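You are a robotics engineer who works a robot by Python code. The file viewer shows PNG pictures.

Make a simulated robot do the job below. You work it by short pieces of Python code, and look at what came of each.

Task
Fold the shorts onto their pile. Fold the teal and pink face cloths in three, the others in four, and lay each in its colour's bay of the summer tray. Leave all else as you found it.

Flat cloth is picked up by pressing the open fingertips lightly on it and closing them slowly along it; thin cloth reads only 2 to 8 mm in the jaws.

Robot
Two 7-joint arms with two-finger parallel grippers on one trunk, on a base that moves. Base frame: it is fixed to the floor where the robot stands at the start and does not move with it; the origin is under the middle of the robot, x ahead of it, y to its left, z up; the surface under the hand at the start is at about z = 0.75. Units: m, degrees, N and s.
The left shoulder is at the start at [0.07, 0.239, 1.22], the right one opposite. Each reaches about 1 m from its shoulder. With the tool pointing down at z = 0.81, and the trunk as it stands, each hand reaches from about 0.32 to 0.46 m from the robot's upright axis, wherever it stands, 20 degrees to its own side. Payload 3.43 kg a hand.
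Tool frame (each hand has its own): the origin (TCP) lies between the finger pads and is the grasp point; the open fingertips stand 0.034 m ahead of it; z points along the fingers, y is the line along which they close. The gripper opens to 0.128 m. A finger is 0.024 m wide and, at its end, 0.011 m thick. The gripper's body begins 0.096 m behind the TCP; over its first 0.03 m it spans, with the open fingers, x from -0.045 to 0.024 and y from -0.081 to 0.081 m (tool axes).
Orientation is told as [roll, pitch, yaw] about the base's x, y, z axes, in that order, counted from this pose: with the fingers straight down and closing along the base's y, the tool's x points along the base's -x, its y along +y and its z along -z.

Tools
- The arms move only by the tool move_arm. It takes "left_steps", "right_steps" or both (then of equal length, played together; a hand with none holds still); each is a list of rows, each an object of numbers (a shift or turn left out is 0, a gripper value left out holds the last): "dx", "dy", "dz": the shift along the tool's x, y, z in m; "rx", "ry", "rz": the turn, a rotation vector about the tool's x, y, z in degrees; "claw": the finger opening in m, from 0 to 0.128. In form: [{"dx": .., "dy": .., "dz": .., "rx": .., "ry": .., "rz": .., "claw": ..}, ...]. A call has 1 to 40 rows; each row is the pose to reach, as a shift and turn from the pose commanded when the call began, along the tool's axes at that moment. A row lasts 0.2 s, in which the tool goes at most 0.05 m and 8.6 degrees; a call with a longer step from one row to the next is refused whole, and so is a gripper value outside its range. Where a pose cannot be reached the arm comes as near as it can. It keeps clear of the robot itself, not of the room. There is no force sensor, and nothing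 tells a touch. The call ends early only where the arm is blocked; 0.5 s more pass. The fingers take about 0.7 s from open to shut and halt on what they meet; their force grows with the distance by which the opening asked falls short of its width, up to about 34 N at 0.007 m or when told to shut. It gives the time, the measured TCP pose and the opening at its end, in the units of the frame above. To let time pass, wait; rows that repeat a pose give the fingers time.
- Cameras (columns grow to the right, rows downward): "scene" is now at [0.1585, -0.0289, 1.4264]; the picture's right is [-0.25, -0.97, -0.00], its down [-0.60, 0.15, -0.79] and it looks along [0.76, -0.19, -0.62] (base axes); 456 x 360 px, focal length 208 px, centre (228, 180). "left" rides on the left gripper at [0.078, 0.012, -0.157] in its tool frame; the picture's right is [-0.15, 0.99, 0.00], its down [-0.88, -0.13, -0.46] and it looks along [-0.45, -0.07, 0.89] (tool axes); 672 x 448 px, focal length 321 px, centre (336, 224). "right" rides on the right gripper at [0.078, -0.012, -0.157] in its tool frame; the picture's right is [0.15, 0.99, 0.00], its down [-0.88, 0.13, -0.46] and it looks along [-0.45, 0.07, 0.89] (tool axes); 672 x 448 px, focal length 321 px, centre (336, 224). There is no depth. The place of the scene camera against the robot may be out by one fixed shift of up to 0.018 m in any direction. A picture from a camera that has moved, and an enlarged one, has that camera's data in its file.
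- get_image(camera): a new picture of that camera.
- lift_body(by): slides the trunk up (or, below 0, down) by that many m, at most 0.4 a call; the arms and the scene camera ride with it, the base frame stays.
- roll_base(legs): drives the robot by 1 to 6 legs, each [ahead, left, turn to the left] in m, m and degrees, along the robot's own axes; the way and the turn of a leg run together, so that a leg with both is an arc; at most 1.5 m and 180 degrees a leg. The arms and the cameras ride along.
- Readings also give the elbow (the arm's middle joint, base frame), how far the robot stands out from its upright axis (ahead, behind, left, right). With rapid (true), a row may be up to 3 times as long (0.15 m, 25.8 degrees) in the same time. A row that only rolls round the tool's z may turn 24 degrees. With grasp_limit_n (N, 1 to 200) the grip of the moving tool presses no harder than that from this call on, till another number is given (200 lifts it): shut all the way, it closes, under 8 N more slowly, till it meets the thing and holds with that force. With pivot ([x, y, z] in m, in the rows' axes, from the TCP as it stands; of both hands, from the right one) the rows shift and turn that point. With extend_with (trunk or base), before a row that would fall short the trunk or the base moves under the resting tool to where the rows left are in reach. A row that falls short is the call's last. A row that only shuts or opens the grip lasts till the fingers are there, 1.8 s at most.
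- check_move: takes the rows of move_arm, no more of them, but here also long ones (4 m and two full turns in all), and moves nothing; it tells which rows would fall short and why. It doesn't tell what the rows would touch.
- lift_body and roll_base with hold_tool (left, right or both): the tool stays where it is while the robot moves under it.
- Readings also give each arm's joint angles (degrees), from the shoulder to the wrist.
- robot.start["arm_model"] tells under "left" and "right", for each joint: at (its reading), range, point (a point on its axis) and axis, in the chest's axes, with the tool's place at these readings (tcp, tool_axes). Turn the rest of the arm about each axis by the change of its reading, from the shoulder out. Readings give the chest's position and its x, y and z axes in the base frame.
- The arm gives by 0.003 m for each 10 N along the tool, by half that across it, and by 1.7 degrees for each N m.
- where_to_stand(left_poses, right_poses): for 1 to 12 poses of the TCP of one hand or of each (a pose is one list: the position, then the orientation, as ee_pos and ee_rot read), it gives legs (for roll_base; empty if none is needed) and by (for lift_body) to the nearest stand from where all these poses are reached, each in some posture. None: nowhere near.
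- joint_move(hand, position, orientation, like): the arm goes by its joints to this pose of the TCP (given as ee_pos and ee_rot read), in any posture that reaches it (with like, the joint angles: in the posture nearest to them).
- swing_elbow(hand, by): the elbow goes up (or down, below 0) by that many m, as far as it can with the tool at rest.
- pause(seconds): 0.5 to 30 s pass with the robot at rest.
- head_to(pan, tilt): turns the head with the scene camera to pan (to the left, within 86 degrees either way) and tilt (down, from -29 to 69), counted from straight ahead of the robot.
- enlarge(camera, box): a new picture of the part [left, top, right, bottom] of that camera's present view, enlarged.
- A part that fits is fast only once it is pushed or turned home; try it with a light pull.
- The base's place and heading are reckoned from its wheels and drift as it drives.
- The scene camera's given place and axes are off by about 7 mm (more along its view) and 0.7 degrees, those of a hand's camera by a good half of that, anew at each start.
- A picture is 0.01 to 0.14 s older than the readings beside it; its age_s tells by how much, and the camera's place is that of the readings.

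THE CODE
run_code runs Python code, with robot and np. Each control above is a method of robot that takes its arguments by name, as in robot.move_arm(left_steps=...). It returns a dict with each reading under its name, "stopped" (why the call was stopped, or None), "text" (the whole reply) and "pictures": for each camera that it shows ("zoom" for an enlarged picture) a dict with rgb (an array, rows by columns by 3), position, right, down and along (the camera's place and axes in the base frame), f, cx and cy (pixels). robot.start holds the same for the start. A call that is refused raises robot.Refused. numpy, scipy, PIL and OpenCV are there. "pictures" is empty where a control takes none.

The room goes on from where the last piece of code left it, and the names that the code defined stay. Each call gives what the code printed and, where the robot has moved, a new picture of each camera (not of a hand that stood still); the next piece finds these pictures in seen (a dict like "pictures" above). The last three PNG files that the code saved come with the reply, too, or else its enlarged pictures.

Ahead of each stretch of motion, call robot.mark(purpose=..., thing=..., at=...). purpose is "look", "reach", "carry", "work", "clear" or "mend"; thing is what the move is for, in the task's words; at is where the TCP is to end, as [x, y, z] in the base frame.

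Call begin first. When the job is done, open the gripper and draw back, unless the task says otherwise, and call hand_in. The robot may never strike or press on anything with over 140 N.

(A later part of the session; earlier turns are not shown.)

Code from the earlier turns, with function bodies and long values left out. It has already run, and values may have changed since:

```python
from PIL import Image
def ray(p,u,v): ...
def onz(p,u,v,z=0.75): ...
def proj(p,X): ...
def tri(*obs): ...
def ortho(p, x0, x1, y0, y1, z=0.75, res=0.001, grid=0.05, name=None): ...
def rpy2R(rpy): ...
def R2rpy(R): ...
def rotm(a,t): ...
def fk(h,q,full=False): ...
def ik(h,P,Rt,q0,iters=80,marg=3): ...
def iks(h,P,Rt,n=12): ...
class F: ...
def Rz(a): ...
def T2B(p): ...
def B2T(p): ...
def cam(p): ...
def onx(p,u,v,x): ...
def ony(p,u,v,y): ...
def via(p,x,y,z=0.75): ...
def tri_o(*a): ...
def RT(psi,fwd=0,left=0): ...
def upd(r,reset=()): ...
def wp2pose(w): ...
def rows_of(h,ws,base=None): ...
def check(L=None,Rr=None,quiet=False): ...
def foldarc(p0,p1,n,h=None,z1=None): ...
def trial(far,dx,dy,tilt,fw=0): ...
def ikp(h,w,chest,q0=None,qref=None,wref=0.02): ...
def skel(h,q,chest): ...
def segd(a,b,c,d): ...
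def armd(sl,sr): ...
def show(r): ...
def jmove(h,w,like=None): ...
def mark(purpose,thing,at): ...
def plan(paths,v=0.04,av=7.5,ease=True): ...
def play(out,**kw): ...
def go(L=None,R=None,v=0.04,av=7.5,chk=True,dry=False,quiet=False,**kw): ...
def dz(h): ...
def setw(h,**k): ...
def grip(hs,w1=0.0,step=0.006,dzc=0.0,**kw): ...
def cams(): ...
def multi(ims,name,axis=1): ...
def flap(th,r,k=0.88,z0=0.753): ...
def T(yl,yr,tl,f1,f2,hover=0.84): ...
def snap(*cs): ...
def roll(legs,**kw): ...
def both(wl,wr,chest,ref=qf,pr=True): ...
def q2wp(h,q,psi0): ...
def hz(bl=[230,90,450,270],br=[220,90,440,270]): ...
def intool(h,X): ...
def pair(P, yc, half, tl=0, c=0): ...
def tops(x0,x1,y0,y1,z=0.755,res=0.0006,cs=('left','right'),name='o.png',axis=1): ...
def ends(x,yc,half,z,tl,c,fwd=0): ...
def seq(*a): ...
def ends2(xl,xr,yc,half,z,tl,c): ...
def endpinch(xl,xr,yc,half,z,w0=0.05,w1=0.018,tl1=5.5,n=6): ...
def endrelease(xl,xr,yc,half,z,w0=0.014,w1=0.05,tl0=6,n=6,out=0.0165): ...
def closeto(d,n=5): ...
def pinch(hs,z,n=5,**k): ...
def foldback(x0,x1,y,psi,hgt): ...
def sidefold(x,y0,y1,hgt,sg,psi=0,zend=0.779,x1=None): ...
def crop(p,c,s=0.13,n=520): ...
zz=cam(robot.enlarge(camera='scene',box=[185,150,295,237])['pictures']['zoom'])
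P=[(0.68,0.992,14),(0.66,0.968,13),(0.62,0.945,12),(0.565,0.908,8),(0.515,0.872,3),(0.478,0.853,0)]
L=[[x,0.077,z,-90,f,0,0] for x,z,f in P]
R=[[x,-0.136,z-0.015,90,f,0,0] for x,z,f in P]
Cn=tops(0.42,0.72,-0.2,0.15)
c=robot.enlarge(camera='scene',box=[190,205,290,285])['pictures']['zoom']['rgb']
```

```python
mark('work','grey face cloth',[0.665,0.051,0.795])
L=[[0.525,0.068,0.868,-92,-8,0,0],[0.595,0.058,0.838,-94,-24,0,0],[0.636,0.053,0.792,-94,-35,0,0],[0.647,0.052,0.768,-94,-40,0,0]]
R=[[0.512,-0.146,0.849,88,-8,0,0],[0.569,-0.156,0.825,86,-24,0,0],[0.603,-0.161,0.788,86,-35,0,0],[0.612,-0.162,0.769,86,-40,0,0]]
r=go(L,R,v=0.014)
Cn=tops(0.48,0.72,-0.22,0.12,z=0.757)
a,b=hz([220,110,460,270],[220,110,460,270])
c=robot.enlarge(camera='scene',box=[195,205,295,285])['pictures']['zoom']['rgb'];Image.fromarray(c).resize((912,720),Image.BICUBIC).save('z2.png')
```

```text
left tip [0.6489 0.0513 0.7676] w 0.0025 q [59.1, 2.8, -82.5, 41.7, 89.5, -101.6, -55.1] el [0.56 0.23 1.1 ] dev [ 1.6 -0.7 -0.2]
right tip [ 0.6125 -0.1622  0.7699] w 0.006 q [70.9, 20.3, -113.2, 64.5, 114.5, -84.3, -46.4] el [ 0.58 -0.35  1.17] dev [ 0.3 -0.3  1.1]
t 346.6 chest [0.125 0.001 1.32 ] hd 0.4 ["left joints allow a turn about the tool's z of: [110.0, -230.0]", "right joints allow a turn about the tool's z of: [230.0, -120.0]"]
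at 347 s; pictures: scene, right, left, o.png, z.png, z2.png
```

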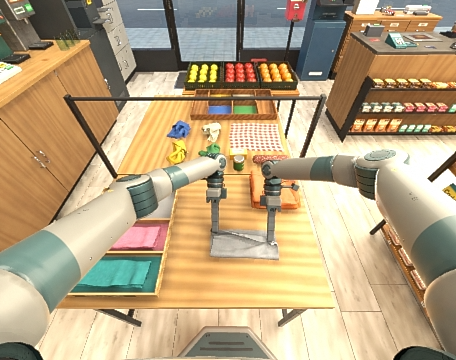

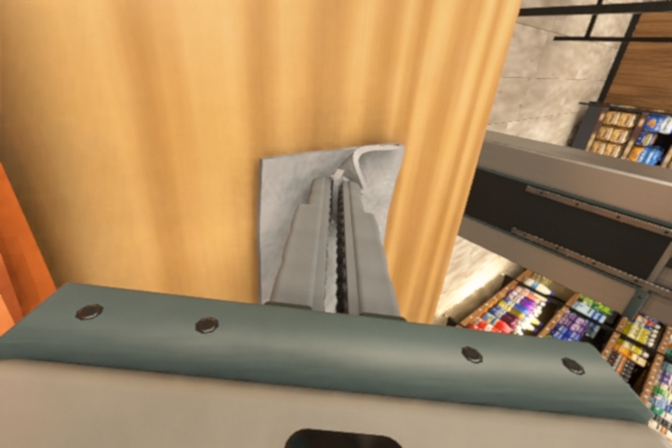

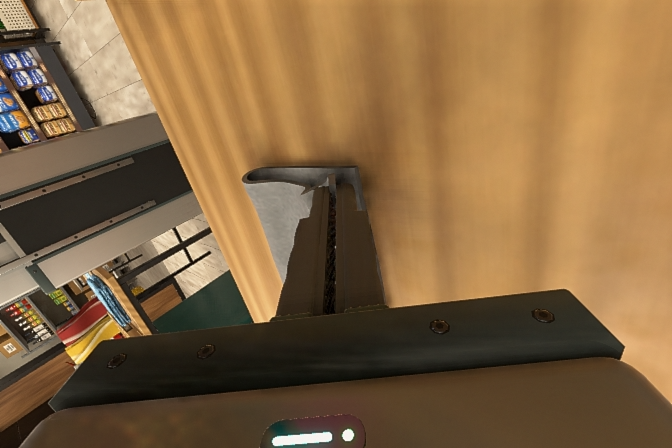

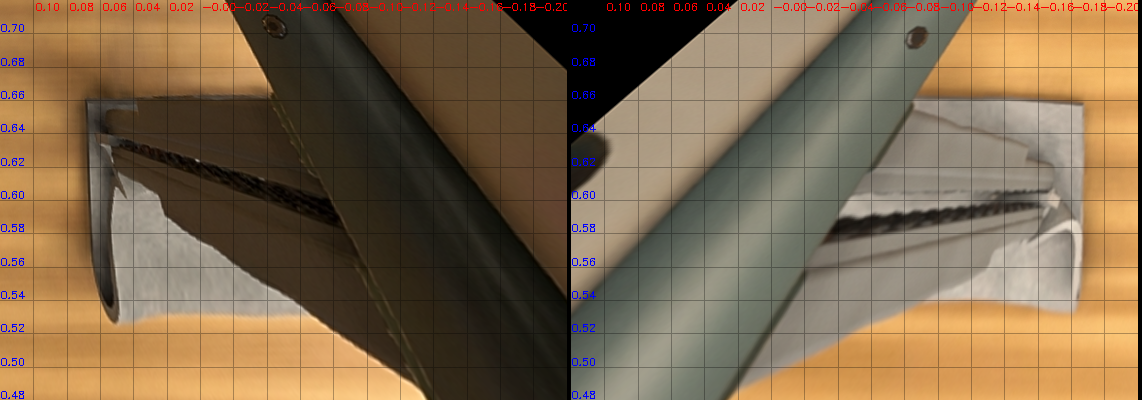

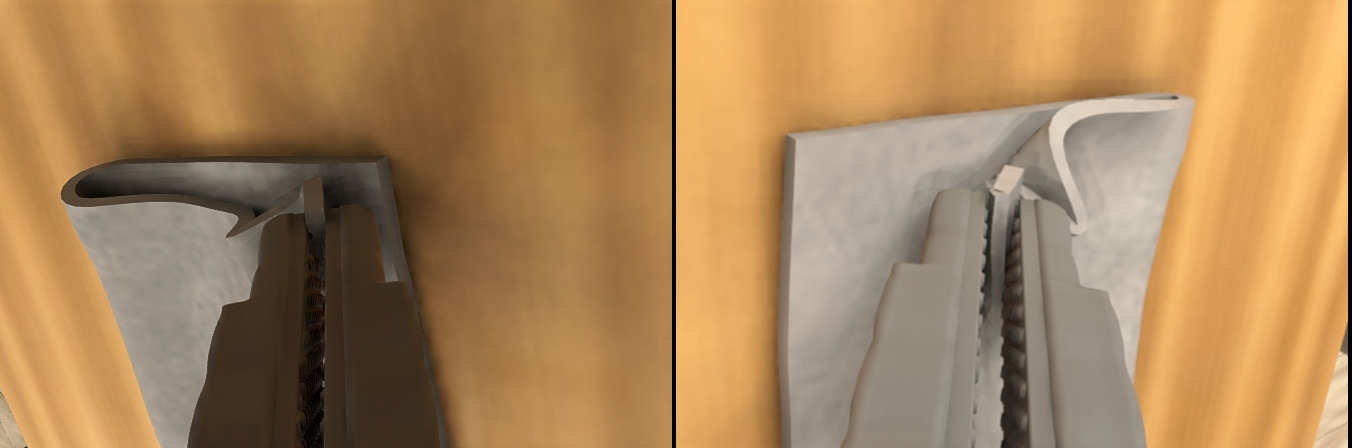

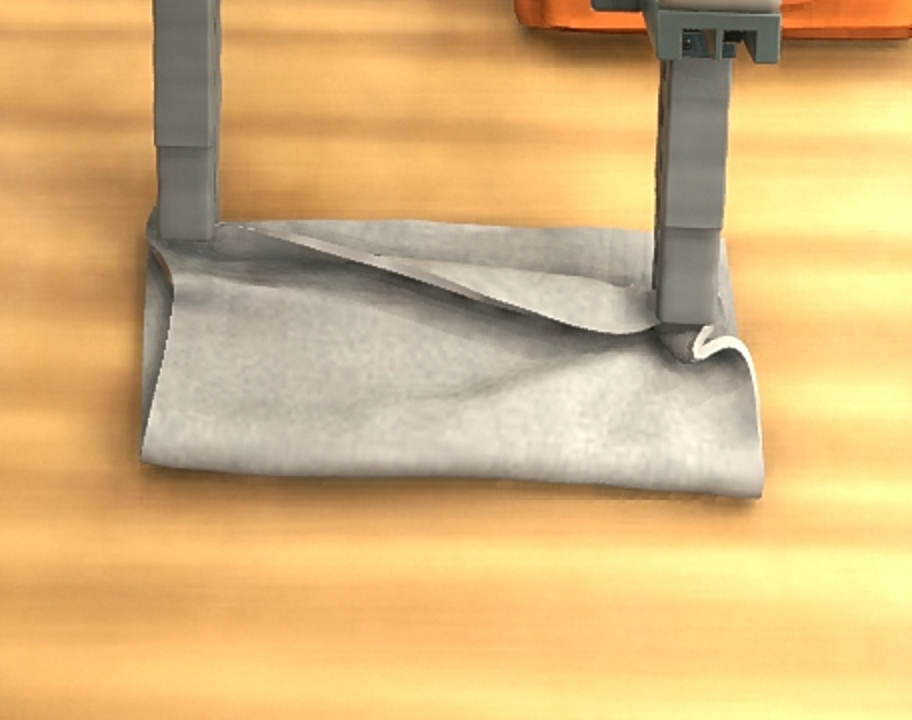

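```python
mark('clear','grey face cloth',[0.70,0.05,0.83])
L=[[0.650,0.052,0.773,-94,-40,0,0.02],[0.658,0.052,0.780,-94,-37,0,0.022],[0.672,0.052,0.80,-92,-28,0,0.03]]
R=[[0.615,-0.162,0.774,86,-40,0,0.022],[0.642,-0.164,0.775,86,-38,0,0.022],[0.678,-0.166,0.792,86,-30,0,0.03]]
r=go(L,R,v=[0.003,0.009,0.013])
Cn=tops(0.48,0.72,-0.22,0.12,z=0.757)
c=robot.enlarge(camera='scene',box=[195,205,295,285])['pictures']['zoom']['rgb'];Image.fromarray(c).resize((912,720),Image.BICUBIC).save('z2.png')
```

```text
left tip [0.6715 0.0531 0.8   ] w 0.0296 q [62.2, 10.2, -83.3, 61.2, 86.5, -96.0, -41.8] el [0.56 0.29 1.13] dev [-0.5  1.2 -0. ]
right tip [ 0.6792 -0.166   0.7914] w 0.0299 q [75.3, 20.2, -112.9, 63.3, 111.0, -81.0, -47.0] el [ 0.58 -0.35  1.2 ] dev [ 1.2 -0.  -0.5]
t 349.5 chest [0.125 0.002 1.32 ] hd 0.4 ["left joints allow a turn about the tool's z of: [130.0, -210.0]", "right joints allow a turn about the tool's z of: [230.0, -120.0]"]
at 350 s; pictures: scene, right, left, o.png, z2.png
```

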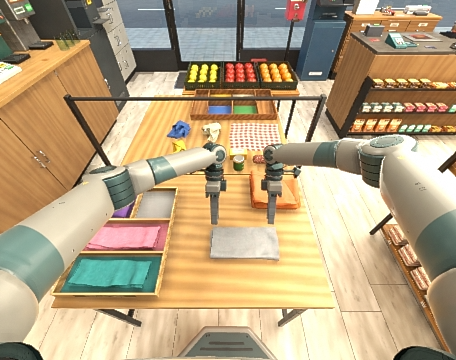

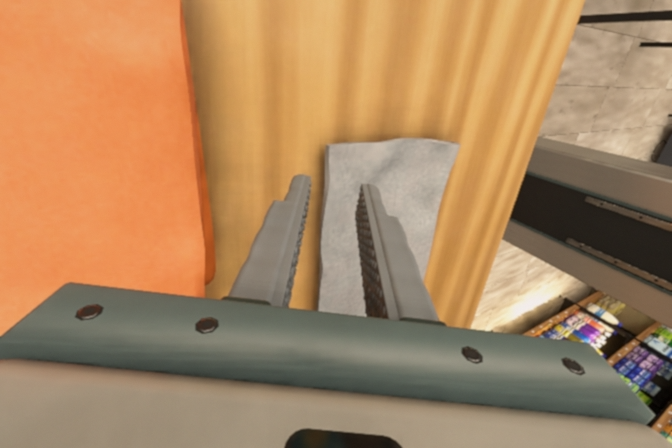

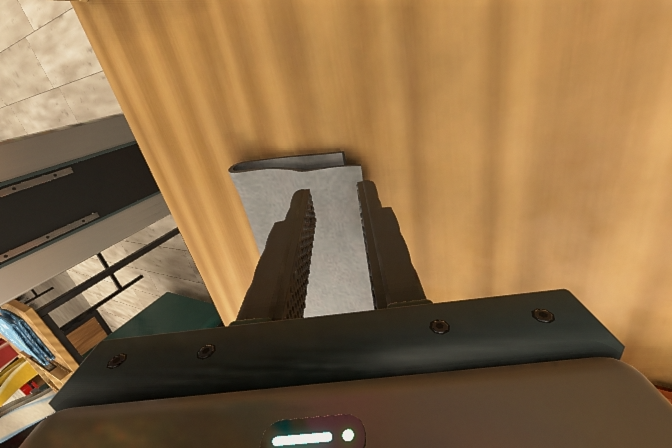

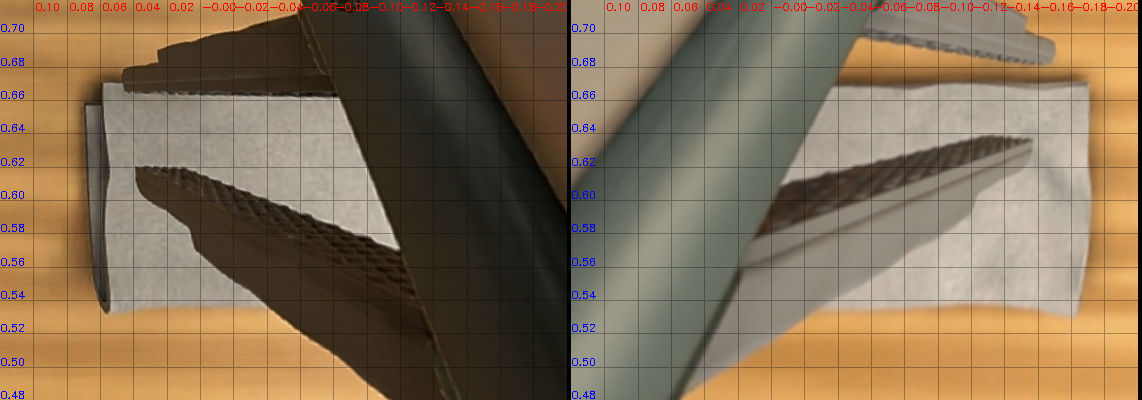

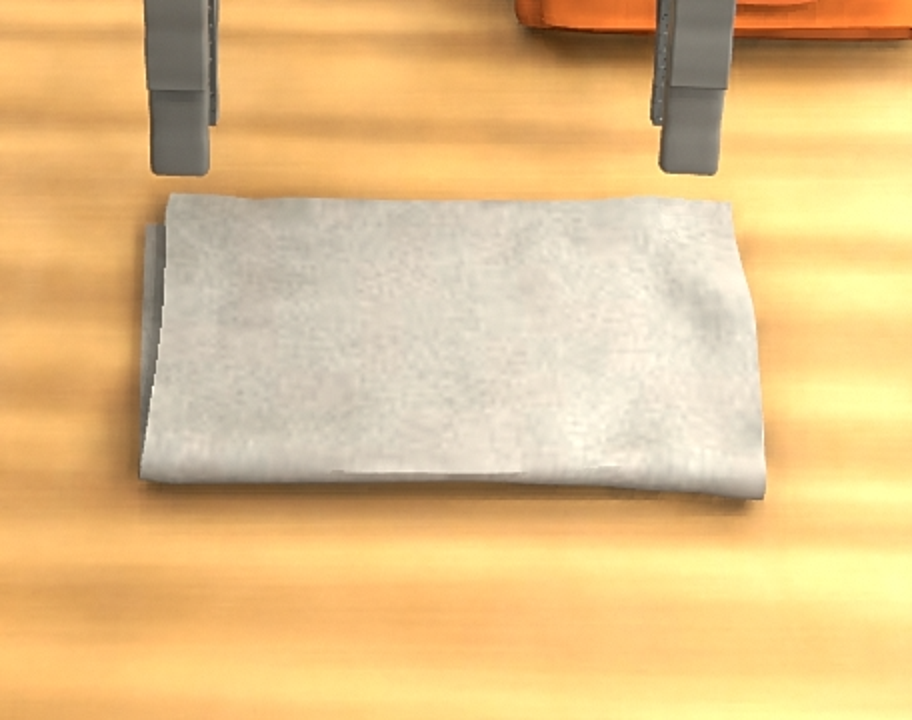

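```python
mark('reach','grey face cloth',[0.603,-0.176,0.83])
L=[[0.645,-0.05,0.835,-55,-10,0,0.04],[0.60,-0.174,0.80,0,0,4,0.044]]
R=[[0.655,-0.30,0.86,80,-10,0,0.04],[0.62,-0.45,0.90,70,5,0,0.04]]
r=go(L,R,v=0.035)
Cn=tops(0.48,0.72,-0.22,0.12,z=0.757,cs=('left','scene'))
```

```text
left tip [ 0.6009 -0.1734  0.7983] w 0.0439 q [54.8, -9.7, -85.0, 75.8, 53.1, -95.3, 82.8] el [0.53 0.14 1.08] dev [ 0.9  0.5 -1.7]
right tip [ 0.6216 -0.45    0.8986] w 0.0401 q [93.8, 72.4, -119.7, 113.9, 75.6, -62.2, -24.2] el [ 0.35 -0.64  1.31] dev [ 1.6  0.1 -1.4]
t 354.0 chest [ 0.124 -0.001  1.319] hd 0.4 ["left joints allow a turn about the tool's z of: [260.0, -100.0]", "right joints allow a turn about the tool's z of: [200.0, -150.0]"]
at 354 s; pictures: scene, right, left, o.png
```

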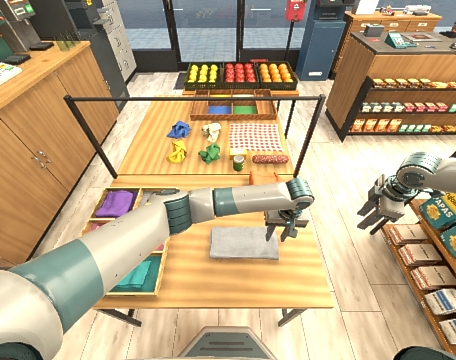

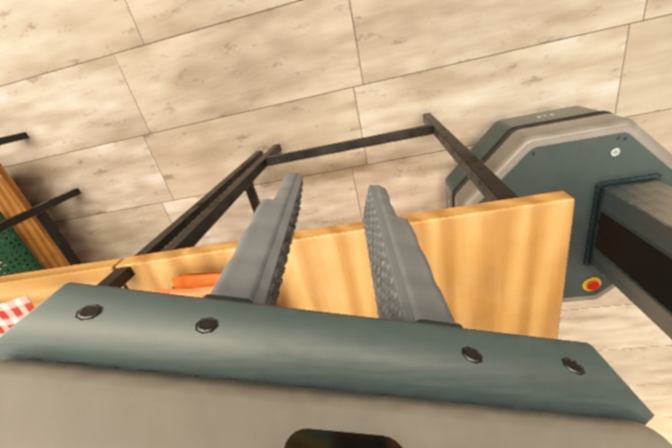

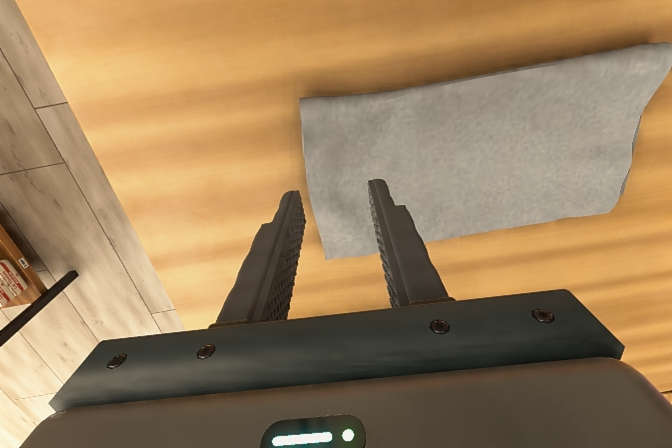

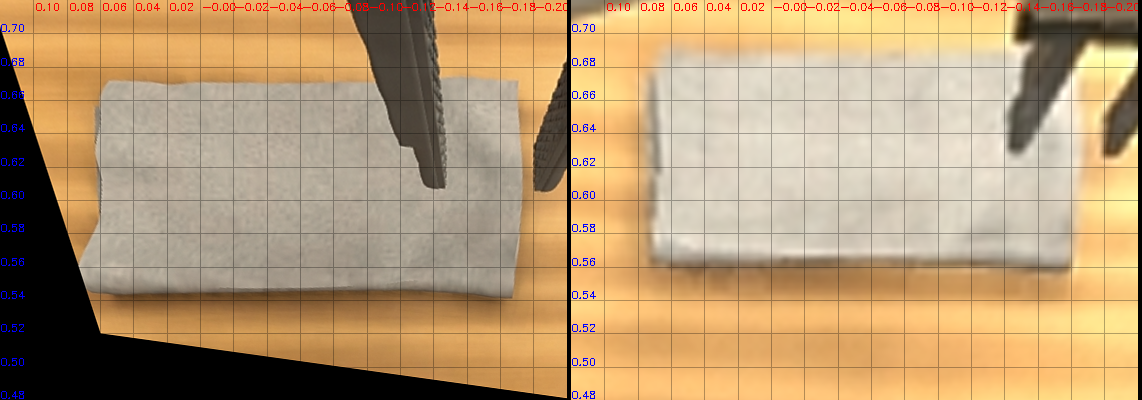

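```python
mark('reach','grey face cloth',[0.603,-0.176,0.785])
r=go([[0.603,-0.1755,0.77,0,0,6,0.044],[0.603,-0.1755,0.7515,0,0,6,0.044]],v=[0.014,0.007],quiet=True);print(dz('left'))
mark('work','grey face cloth',[0.603,0.04,0.80])
r=pinch(['left'],0.7495,n=6,left=4)
a=robot.enlarge(camera='left',box=[230,70,480,300])['pictures']['zoom']['rgb']
Cn=tops(0.48,0.72,-0.22,0.12,z=0.757,cs=('left','scene'));multi([a],'z.png')
```

```text
1.5862555574787107
left tip [ 0.6041 -0.1756  0.7547] w 0.0071 q [52.7, -11.1, -87.6, 68.9, 51.3, -90.1, 80.2] el [0.52 0.13 1.07] dev [ 0.9 -0.5  5.2]
right tip [ 0.6213 -0.4496  0.8989] w 0.0401 q [93.8, 72.3, -119.8, 113.8, 75.6, -62.1, -24.3] el [ 0.35 -0.64  1.31] dev [ 1.2  0.4 -1.1]
t 357.4 chest [0.122 0.    1.32 ] hd 0.4 ["left joints allow a turn about the tool's z of: [260.0, -100.0]"]
at 357 s; pictures: scene, left, o.png, z.png
```

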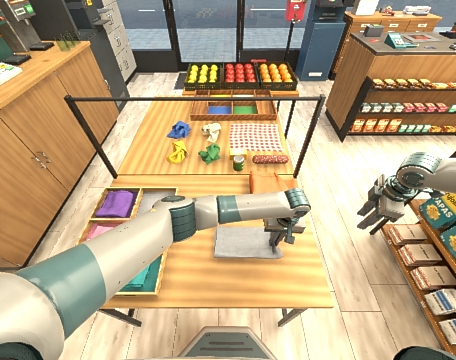

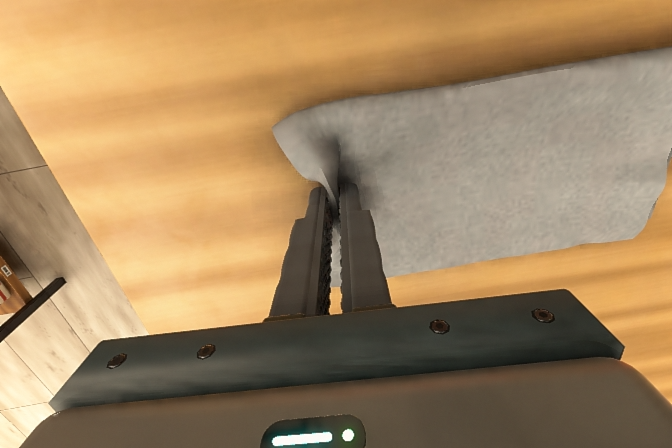

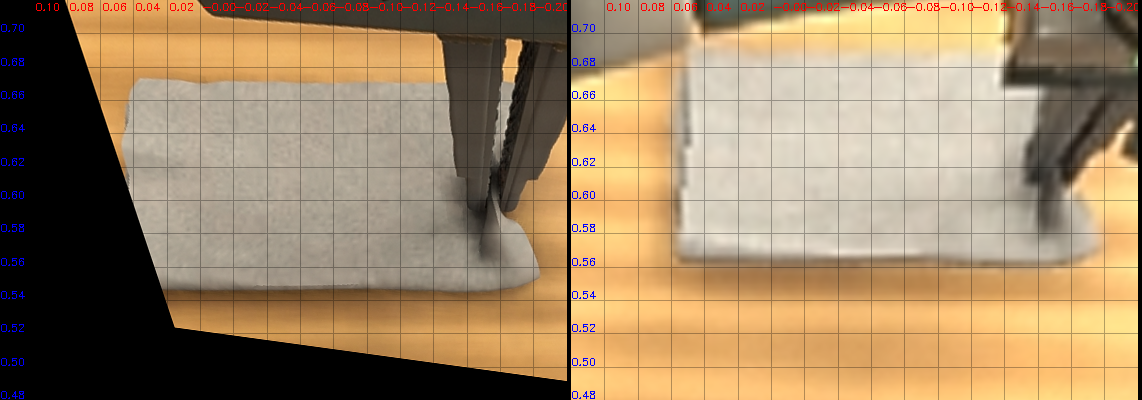

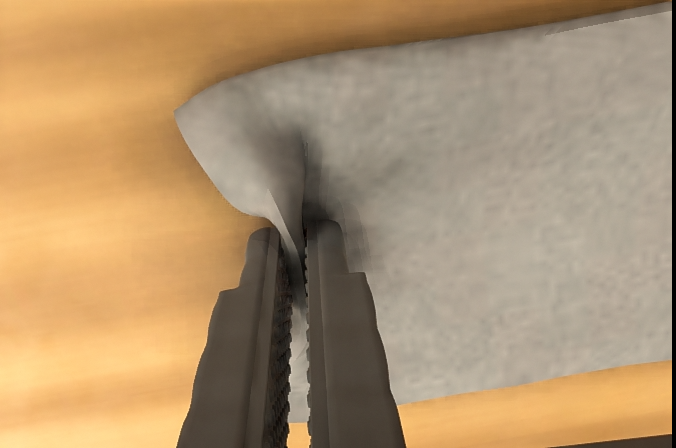

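```python
Pf=sidefold(0.603,-0.1755,0.018,0.088,1,x1=0.605)
r=go(Pf[:2],v=0.012)
a=robot.enlarge(camera='left',box=[220,70,470,320])['pictures']['zoom']['rgb']
c=robot.enlarge(camera='scene',box=[215,200,305,272])['pictures']['zoom']['rgb'];multi([a,c],'z.png')
```

```text
left tip [ 0.604  -0.1321  0.8263] w 0.0067 q [52.7, 5.6, -79.6, 95.4, 54.1, -86.5, 83.0] el [0.53 0.26 1.07] dev [0.4 0.6 0.2]
right tip [ 0.6215 -0.4498  0.8986] w 0.0401 q [93.8, 72.4, -119.8, 113.9, 75.6, -62.2, -24.4] el [ 0.35 -0.64  1.31] dev [ 1.5  0.3 -1.4]
t 359.7 chest [ 0.122 -0.     1.318] hd 0.4 ["left joints allow a turn about the tool's z of: [270.0, -120.0]"]
at 360 s; pictures: scene, left, z.png
```

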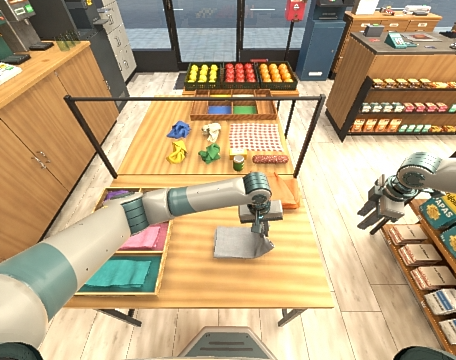

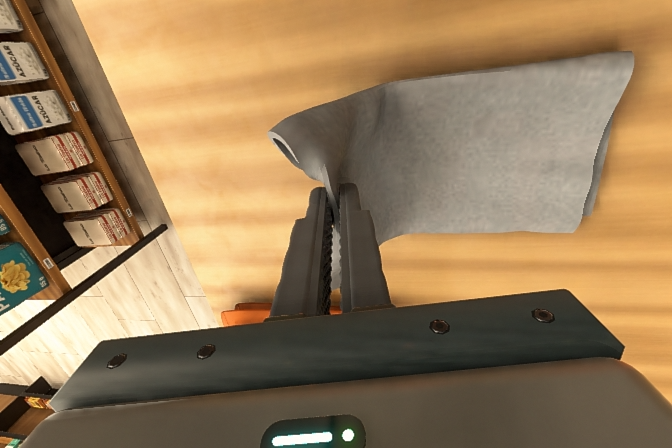

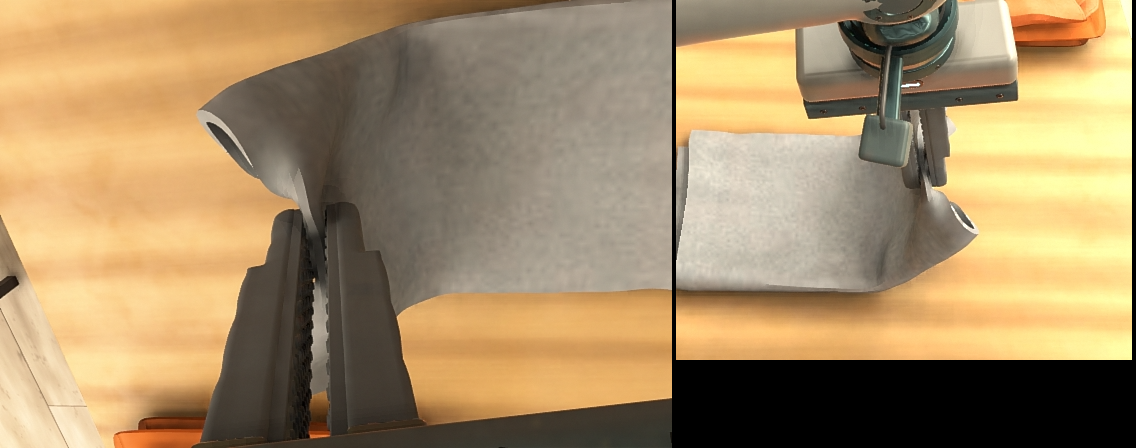

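```python
Cn=cams();print(onz(Cn['left'],633,53,0.76),onz(Cn['left'],576,232,0.757),onz(Cn['left'],592,215,0.753))
r=go(Pf[2:5]+[[0.605,0.019,0.777,0,0,-45,0]],v=[0.014,0.014,0.012,0.009])
Cn=snap('left')
c=robot.enlarge(camera='scene',box=[196,208,272,268])['pictures']['zoom']['rgb']
multi([ortho(Cn['left'],0.50,0.72,-0.12,0.1,z=0.757,res=0.0005,grid=0.02),c],'z.png')
```

```text
[0.5474 0.0478 0.76  ] [0.673  0.0402 0.757 ] [0.6604 0.0504 0.753 ]
left tip [0.6042 0.0204 0.7766] w 0.0067 q [34.2, 36.6, -66.8, 100.5, 76.7, -48.3, 43.0] el [0.4  0.48 1.03] dev [-1.   1.3 -0.3]
right tip [ 0.6215 -0.45    0.8985] w 0.0401 q [93.7, 72.4, -119.8, 113.6, 75.7, -62.0, -24.6] el [ 0.35 -0.64  1.31] dev [ 1.5  0.1 -1.5]
t 364.0 chest [0.123 0.001 1.321] hd 0.4 ["left joints allow a turn about the tool's z of: [220.0, -160.0]"]
at 364 s; pictures: scene, left, z.png
```

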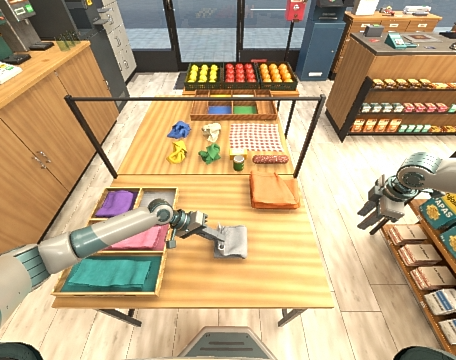

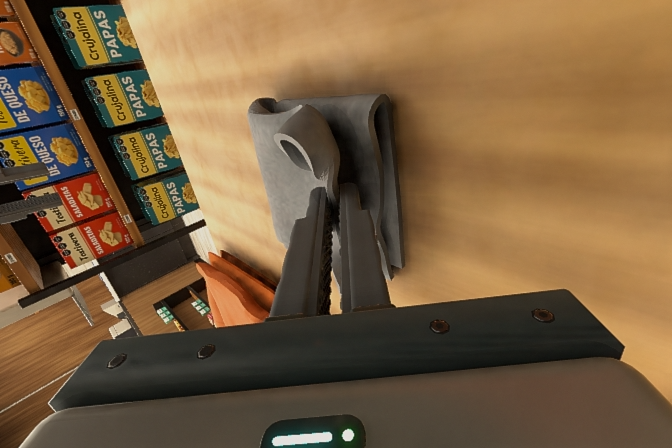

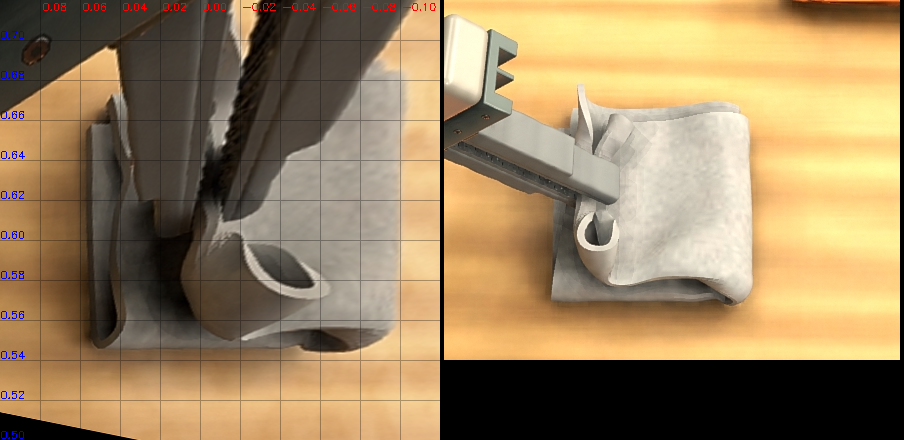

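```python
mark('clear','grey face cloth',[0.605,0.09,0.83])
r=go([[0.605,0.020,0.782,0,0,-46,0.026],[0.605,0.044,0.781,0,0,-46,0.026],[0.605,0.072,0.787,0,0,-40,0.03],[0.606,0.066,0.835,0,0,-22,0.05]],v=[0.002,0.009,0.012,0.02])
Cn=tops(0.50,0.72,-0.12,0.12,z=0.762,cs=('left','scene'),res=0.0005)
a=robot.enlarge(camera='left',box=[190,60,410,260])['pictures']['zoom']['rgb']
c=robot.enlarge(camera='scene',box=[196,208,272,268])['pictures']['zoom']['rgb'];multi([a,c],'z.png')
```

```text
left tip [0.6059 0.0678 0.8364] w 0.0499 q [47.1, 36.5, -71.6, 113.5, 63.1, -73.8, 68.6] el [0.46 0.48 1.08] dev [-0.2  1.7  1.4]
right tip [ 0.6216 -0.4497  0.8986] w 0.0401 q [93.8, 72.5, -119.8, 113.7, 75.7, -62.1, -24.5] el [ 0.35 -0.64  1.31] dev [ 1.6  0.4 -1.4]
t 366.9 chest [0.123 0.001 1.32 ] hd 0.4 ["left joints allow a turn about the tool's z of: [280.0, -140.0]"]
at 367 s; pictures: scene, left, o.png, z.png
```

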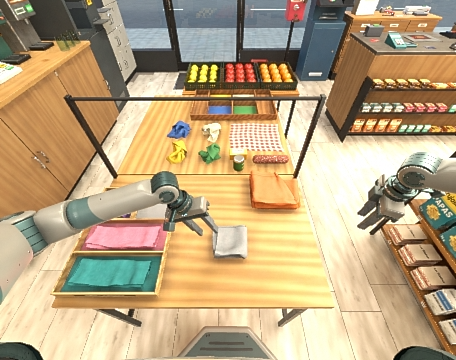

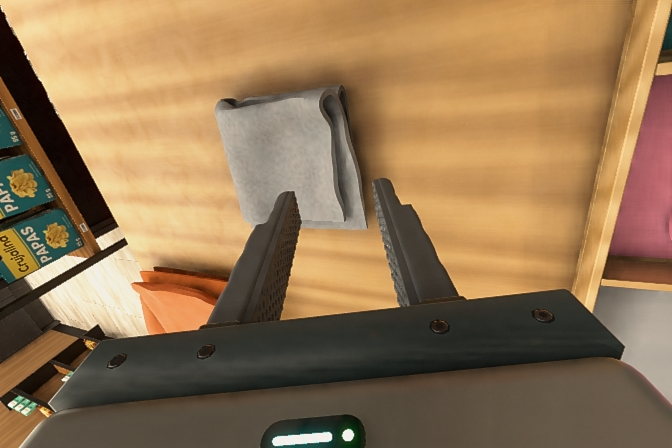

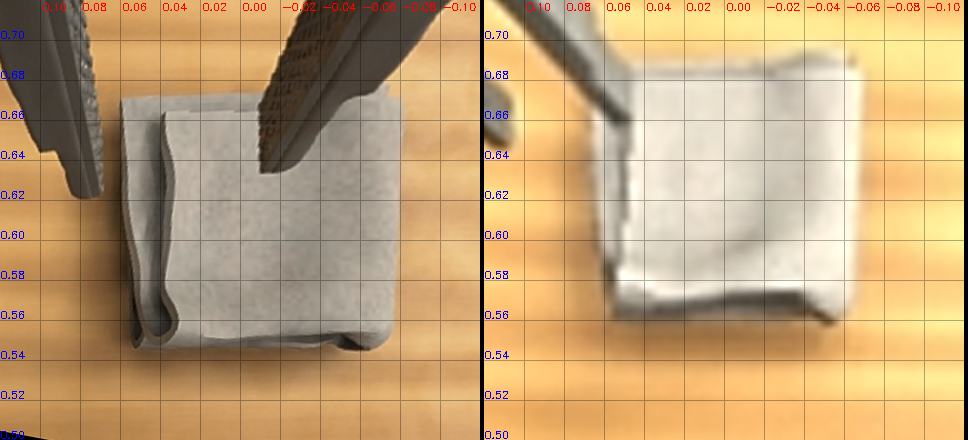

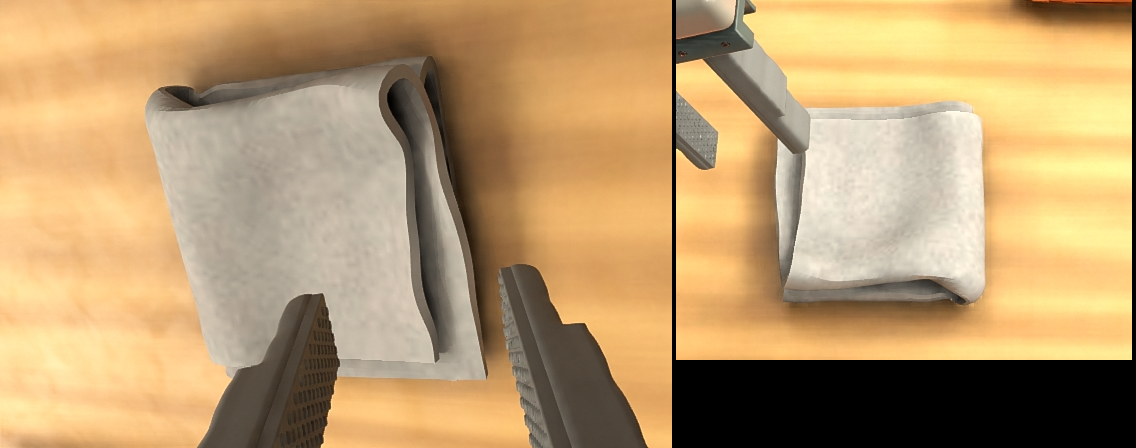

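```python
mark('reach','grey face cloth',[0.609,-0.01,0.795])
r=go([[0.609,0.004,0.815,0,0,-4,0.06],[0.609,-0.010,0.785,0,0,0,0.06],[0.609,-0.010,0.7585,0,0,0,0.06]],v=[0.025,0.014,0.007],quiet=True);print(dz('left'))
mark('work','grey face cloth',[0.609,-0.01,0.795])
r=pinch(['left'],0.7595,n=8)
a=snap('left')['left']['rgb']
mark('carry','grey face cloth',[0.767,0.322,0.80])
r=go([[0.611,-0.004,0.81,0,0,0,0]],v=0.012)
c=robot.enlarge(camera='scene',box=[194,200,270,260])['pictures']['zoom']['rgb'];multi([a,c],'z.png')
```

```text
4.0000000000000036
left tip [ 0.6091 -0.0099  0.7642] w 0.016 q [51.3, 14.1, -84.1, 96.0, 51.8, -89.3, 79.4] el [0.52 0.32 1.06] dev [-0.2  0.2  4.7]
right tip [ 0.6213 -0.4498  0.8988] w 0.0401 q [93.8, 72.4, -119.7, 113.8, 75.7, -62.2, -24.4] el [ 0.35 -0.64  1.31] dev [ 1.3  0.2 -1.2]
t 372.0 chest [ 0.123 -0.     1.319] hd 0.4 ["left joints allow a turn about the tool's z of: [270.0, -130.0]"]
left tip [ 0.6101 -0.0035  0.8098] w 0.015 q [53.8, 15.3, -81.6, 101.3, 55.0, -94.2, 81.4] el [0.53 0.33 1.07] dev [-1.   0.5 -0.2]
right tip [ 0.6216 -0.45    0.8987] w 0.0401 q [93.9, 72.5, -119.7, 113.9, 75.7, -62.2, -24.4] el [ 0.35 -0.63  1.31] dev [ 1.6  0.1 -1.3]
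t 373.7 chest [0.122 0.    1.318] hd 0.4 ["left joints allow a turn about the tool's z of: [270.0, -110.0]"]
at 374 s; pictures: scene, left, z.png
```

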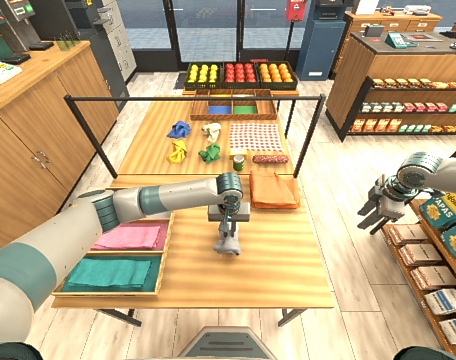

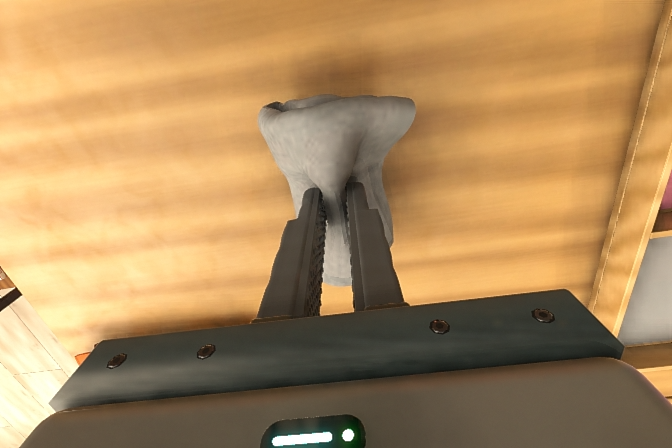

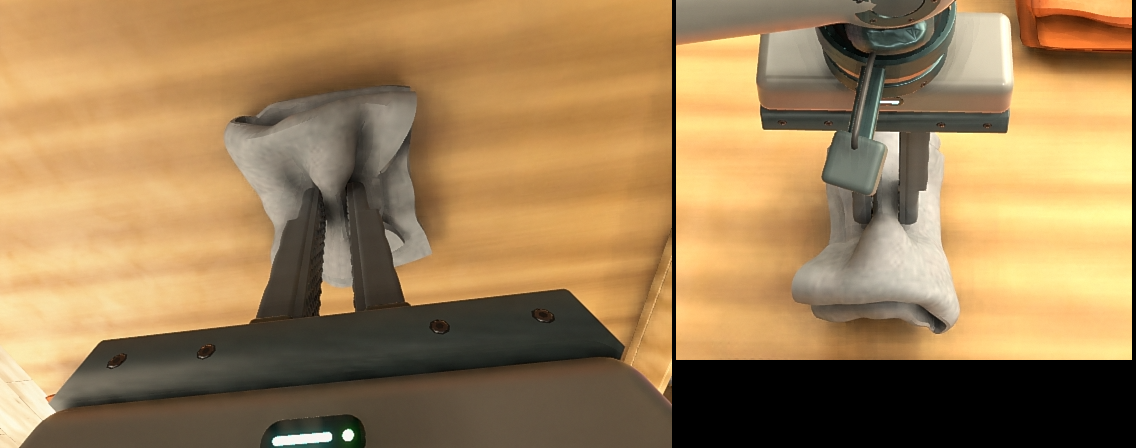

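```python
r=go([[0.625,0.04,0.848,0,0,0,0],[0.70,0.20,0.86,0,0,0,0],[0.765,0.33,0.845,0,0,0,0]],v=[0.02,0.03,0.025])
Cn=tops(0.64,0.9,0.2,0.6,z=0.76,cs=('left',),res=0.0005)
```

```text
left tip [0.7653 0.3305 0.8444] w 0.015 q [60.1, 43.0, -72.4, 84.1, 68.8, -83.9, 38.1] el [0.48 0.51 1.16] dev [ 0.2  0.6 -0.6]
right tip [ 0.6216 -0.4496  0.8988] w 0.0401 q [93.8, 72.5, -119.8, 113.8, 75.6, -62.0, -24.5] el [ 0.35 -0.63  1.31] dev [ 1.5  0.5 -1.2]
t 378.3 chest [0.123 0.002 1.32 ] hd 0.4 ["left joints allow a turn about the tool's z of: [210.0, -140.0]"]
at 379 s; pictures: scene, left, o.png
```

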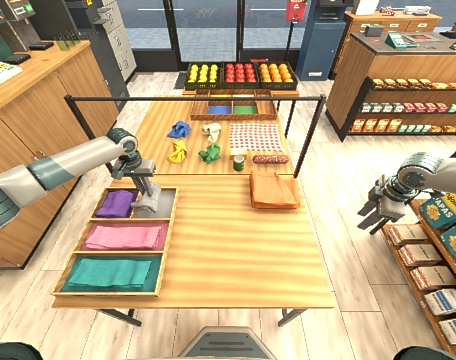

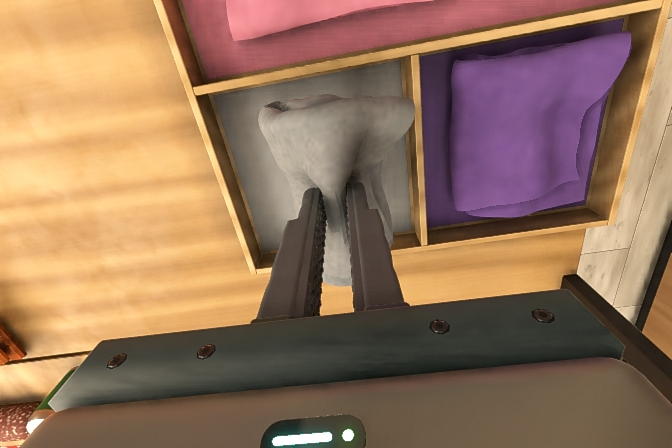

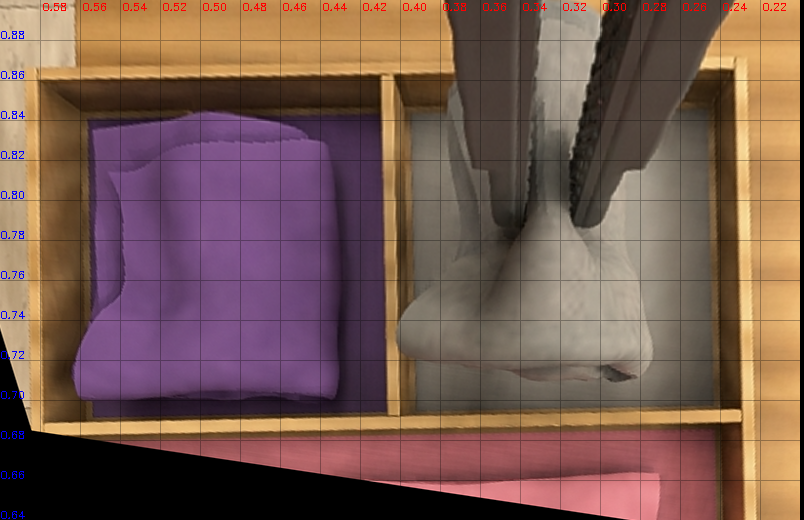

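```python
r=go([[0.766,0.328,0.812,0,0,0,0],[0.766,0.317,0.796,0,0,0,0],[0.766,0.307,0.788,0,0,0,0],[0.766,0.315,0.780,0,0,0,0],[0.765,0.316,0.7735,0,0,0,0]],v=[0.012,0.007,0.006,0.006,0.005])
a=robot.enlarge(camera='left',box=[210,50,460,320])['pictures']['zoom']['rgb']
c=robot.enlarge(camera='scene',box=[112,175,188,235])['pictures']['zoom']['rgb'];multi([a,c],'z.png')
```

```text
left tip [0.7662 0.3151 0.7788] w 0.0149 q [56.4, 39.0, -74.5, 77.6, 65.8, -77.7, 37.0] el [0.48 0.49 1.13] dev [ 0.9 -0.8  5.3]
right tip [ 0.6221 -0.4503  0.8989] w 0.0401 q [93.7, 72.4, -119.8, 113.7, 75.7, -62.0, -24.6] el [ 0.35 -0.64  1.32] dev [ 2.1 -0.2 -1.1]
t 381.4 chest [0.121 0.001 1.319] hd 0.4 ["left joints allow a turn about the tool's z of: [210.0, -140.0]"]
at 381 s; pictures: scene, left, z.png
```

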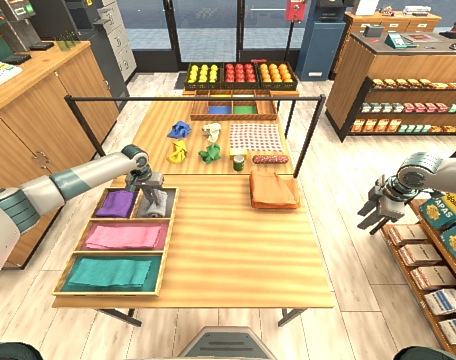

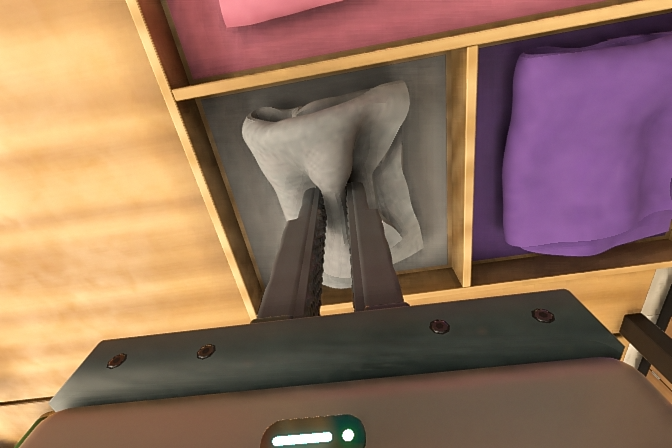

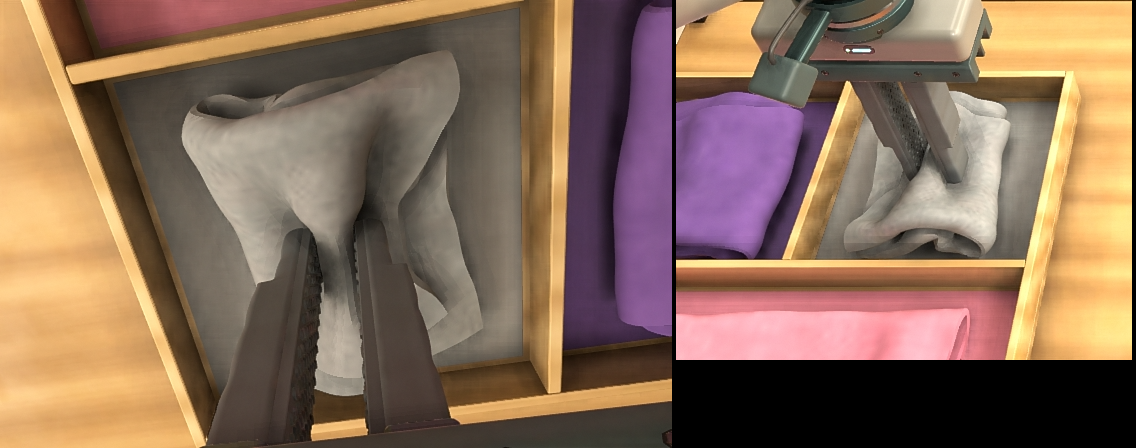

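```python
mark('clear','grey face cloth',[0.75,0.30,0.89])
rows=[[0.765,0.316,0.775,0,0,0,0.016]]
for i in range(8): rows.append([0.765-0.0001*i,0.316,0.775-0.0008*(i+1),0,0,0,0.016+0.0065*(i+1)])
r=play({'left':np.array(rows)});show(r)
r=go([[0.764,0.316,0.795,0,0,0,0.068],[0.77,0.335,0.875,0,0,0,0.09]],v=[0.012,0.025])
Cn=tops(0.64,0.9,0.2,0.6,z=0.768,cs=('left',),res=0.0005)
a=robot.enlarge(camera='left',box=[200,40,620,290])['pictures']['zoom']['rgb']
c=robot.enlarge(camera='scene',box=[88,170,188,240])['pictures']['zoom']['rgb'];multi([a,c],'z.png')
```

```text
left tip [0.765  0.3159 0.7726] w 0.0671 q [56.0, 38.7, -74.4, 77.0, 65.9, -77.5, 36.6] el [0.48 0.49 1.13] dev [ 0.6 -0.   4. ]
right tip [ 0.6224 -0.45    0.899 ] w 0.0401 q [93.8, 72.5, -119.8, 113.7, 75.7, -62.0, -24.6] el [ 0.35 -0.64  1.31] dev [ 2.3  0.  -1. ]
t 384.4 chest [0.122 0.001 1.319] hd 0.4 ["left joints allow a turn about the tool's z of: [210.0, -200.0]"]
left tip [0.7701 0.3347 0.8739] w 0.0896 q [63.1, 43.9, -72.6, 85.1, 71.1, -86.2, 38.3] el [0.48 0.52 1.18] dev [-0.  -0.3 -1.1]
right tip [ 0.6208 -0.4489  0.8999] w 0.0401 q [93.9, 72.6, -119.7, 113.8, 75.7, -62.2, -24.6] el [ 0.35 -0.63  1.32] dev [ 0.8  1.2 -0.1]
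t 386.4 chest [0.123 0.002 1.319] hd 0.4 ["left joints allow a turn about the tool's z of: [210.0, -140.0]"]
at 386 s; pictures: scene, left, o.png, z.png
```

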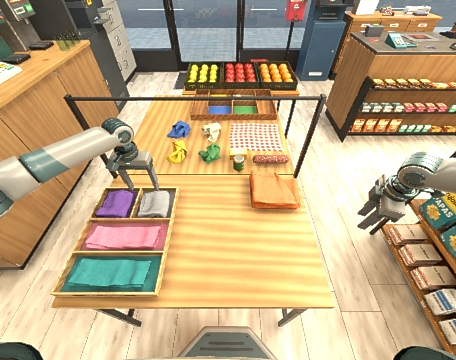

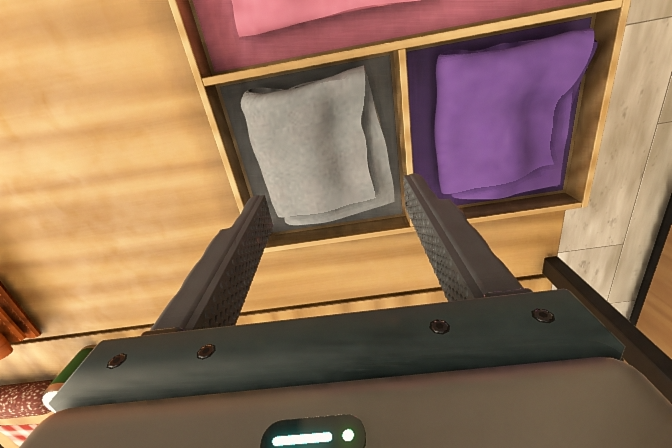

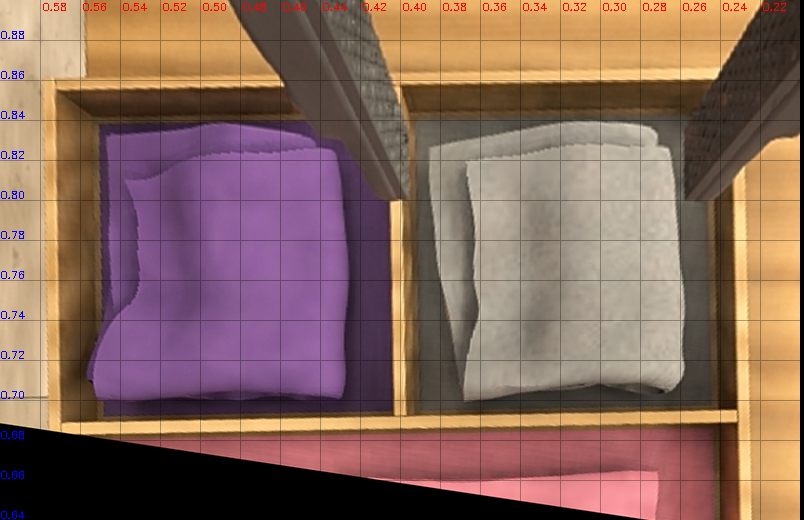

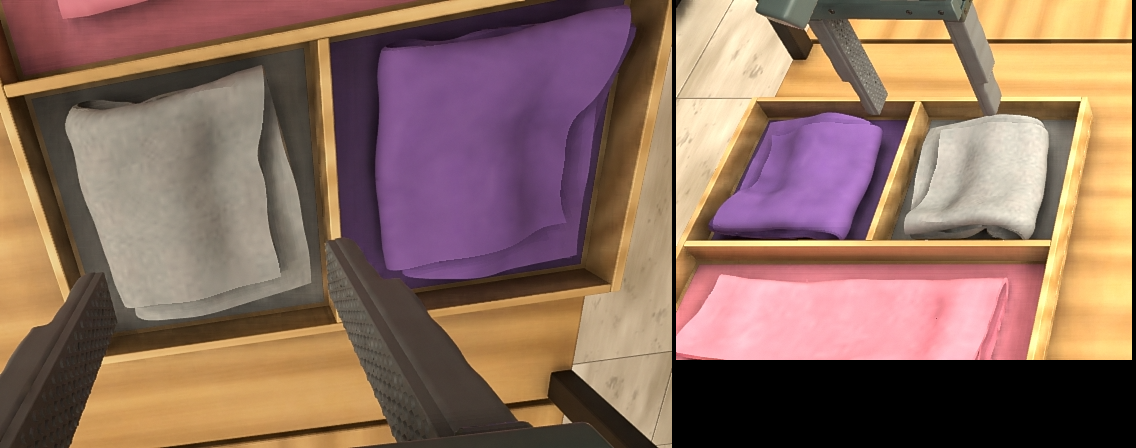

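```python
Gb=Cn['left'];zb=robot.enlarge(camera='scene',box=[96,178,176,228])['pictures']['zoom']['rgb']
mark('work','grey face cloth',[0.77,0.308,0.805])
r=go([[0.769,0.312,0.83,-75,0,0,0.064],[0.769,0.308,0.805,-90,0,0,0.06],[0.769,0.308,0.771,-90,0,0,0.06]],v=[0.025,0.014,0.008])
a=robot.enlarge(camera='left',box=[190,60,490,300])['pictures']['zoom']['rgb']
mark('clear','grey face cloth',[0.77,0.39,0.88])
r=go([[0.769,0.308,0.80,-90,0,0,0.06],[0.768,0.39,0.85,-90,0,0,0.06]],v=[0.012,0.025])
za=robot.enlarge(camera='scene',box=[96,178,176,228])['pictures']['zoom']['rgb']
multi([zb,za],'z.png');multi([a],'z2.png')
Cn=tops(0.64,0.9,0.2,0.6,z=0.768,cs=('left',),res=0.0005)
```

```text
left tip [0.769  0.307  0.7756] w 0.0602 q [60.7, 38.2, -82.4, 76.1, 70.0, -74.3, -51.3] el [0.5  0.48 1.15] dev [ 0.  -1.   4.6]
right tip [ 0.6198 -0.4508  0.8984] w 0.0401 q [93.8, 72.5, -119.8, 113.7, 75.7, -62.0, -24.6] el [ 0.35 -0.64  1.31] dev [-0.3 -0.8 -1.6]
t 390.8 chest [0.122 0.002 1.319] hd 0.4 ["left joints allow a turn about the tool's z of: [120.0, -290.0]"]
left tip [0.7674 0.3903 0.8494] w 0.0606 q [65.2, 47.7, -80.1, 80.6, 74.8, -78.8, -57.7] el [0.47 0.54 1.2 ] dev [-0.6  0.2 -0.6]
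right tip [ 0.6199 -0.4498  0.8981] w 0.0401 q [93.7, 72.5, -119.8, 113.7, 75.6, -62.0, -24.6] el [ 0.35 -0.64  1.31] dev [-0.2  0.3 -1.9]
t 392.9 chest [0.124 0.002 1.32 ] hd 0.4 ["left joints allow a turn about the tool's z of: [110.0, -230.0]"]
at 393 s; pictures: scene, left, z.png, z2.png, o.png
```

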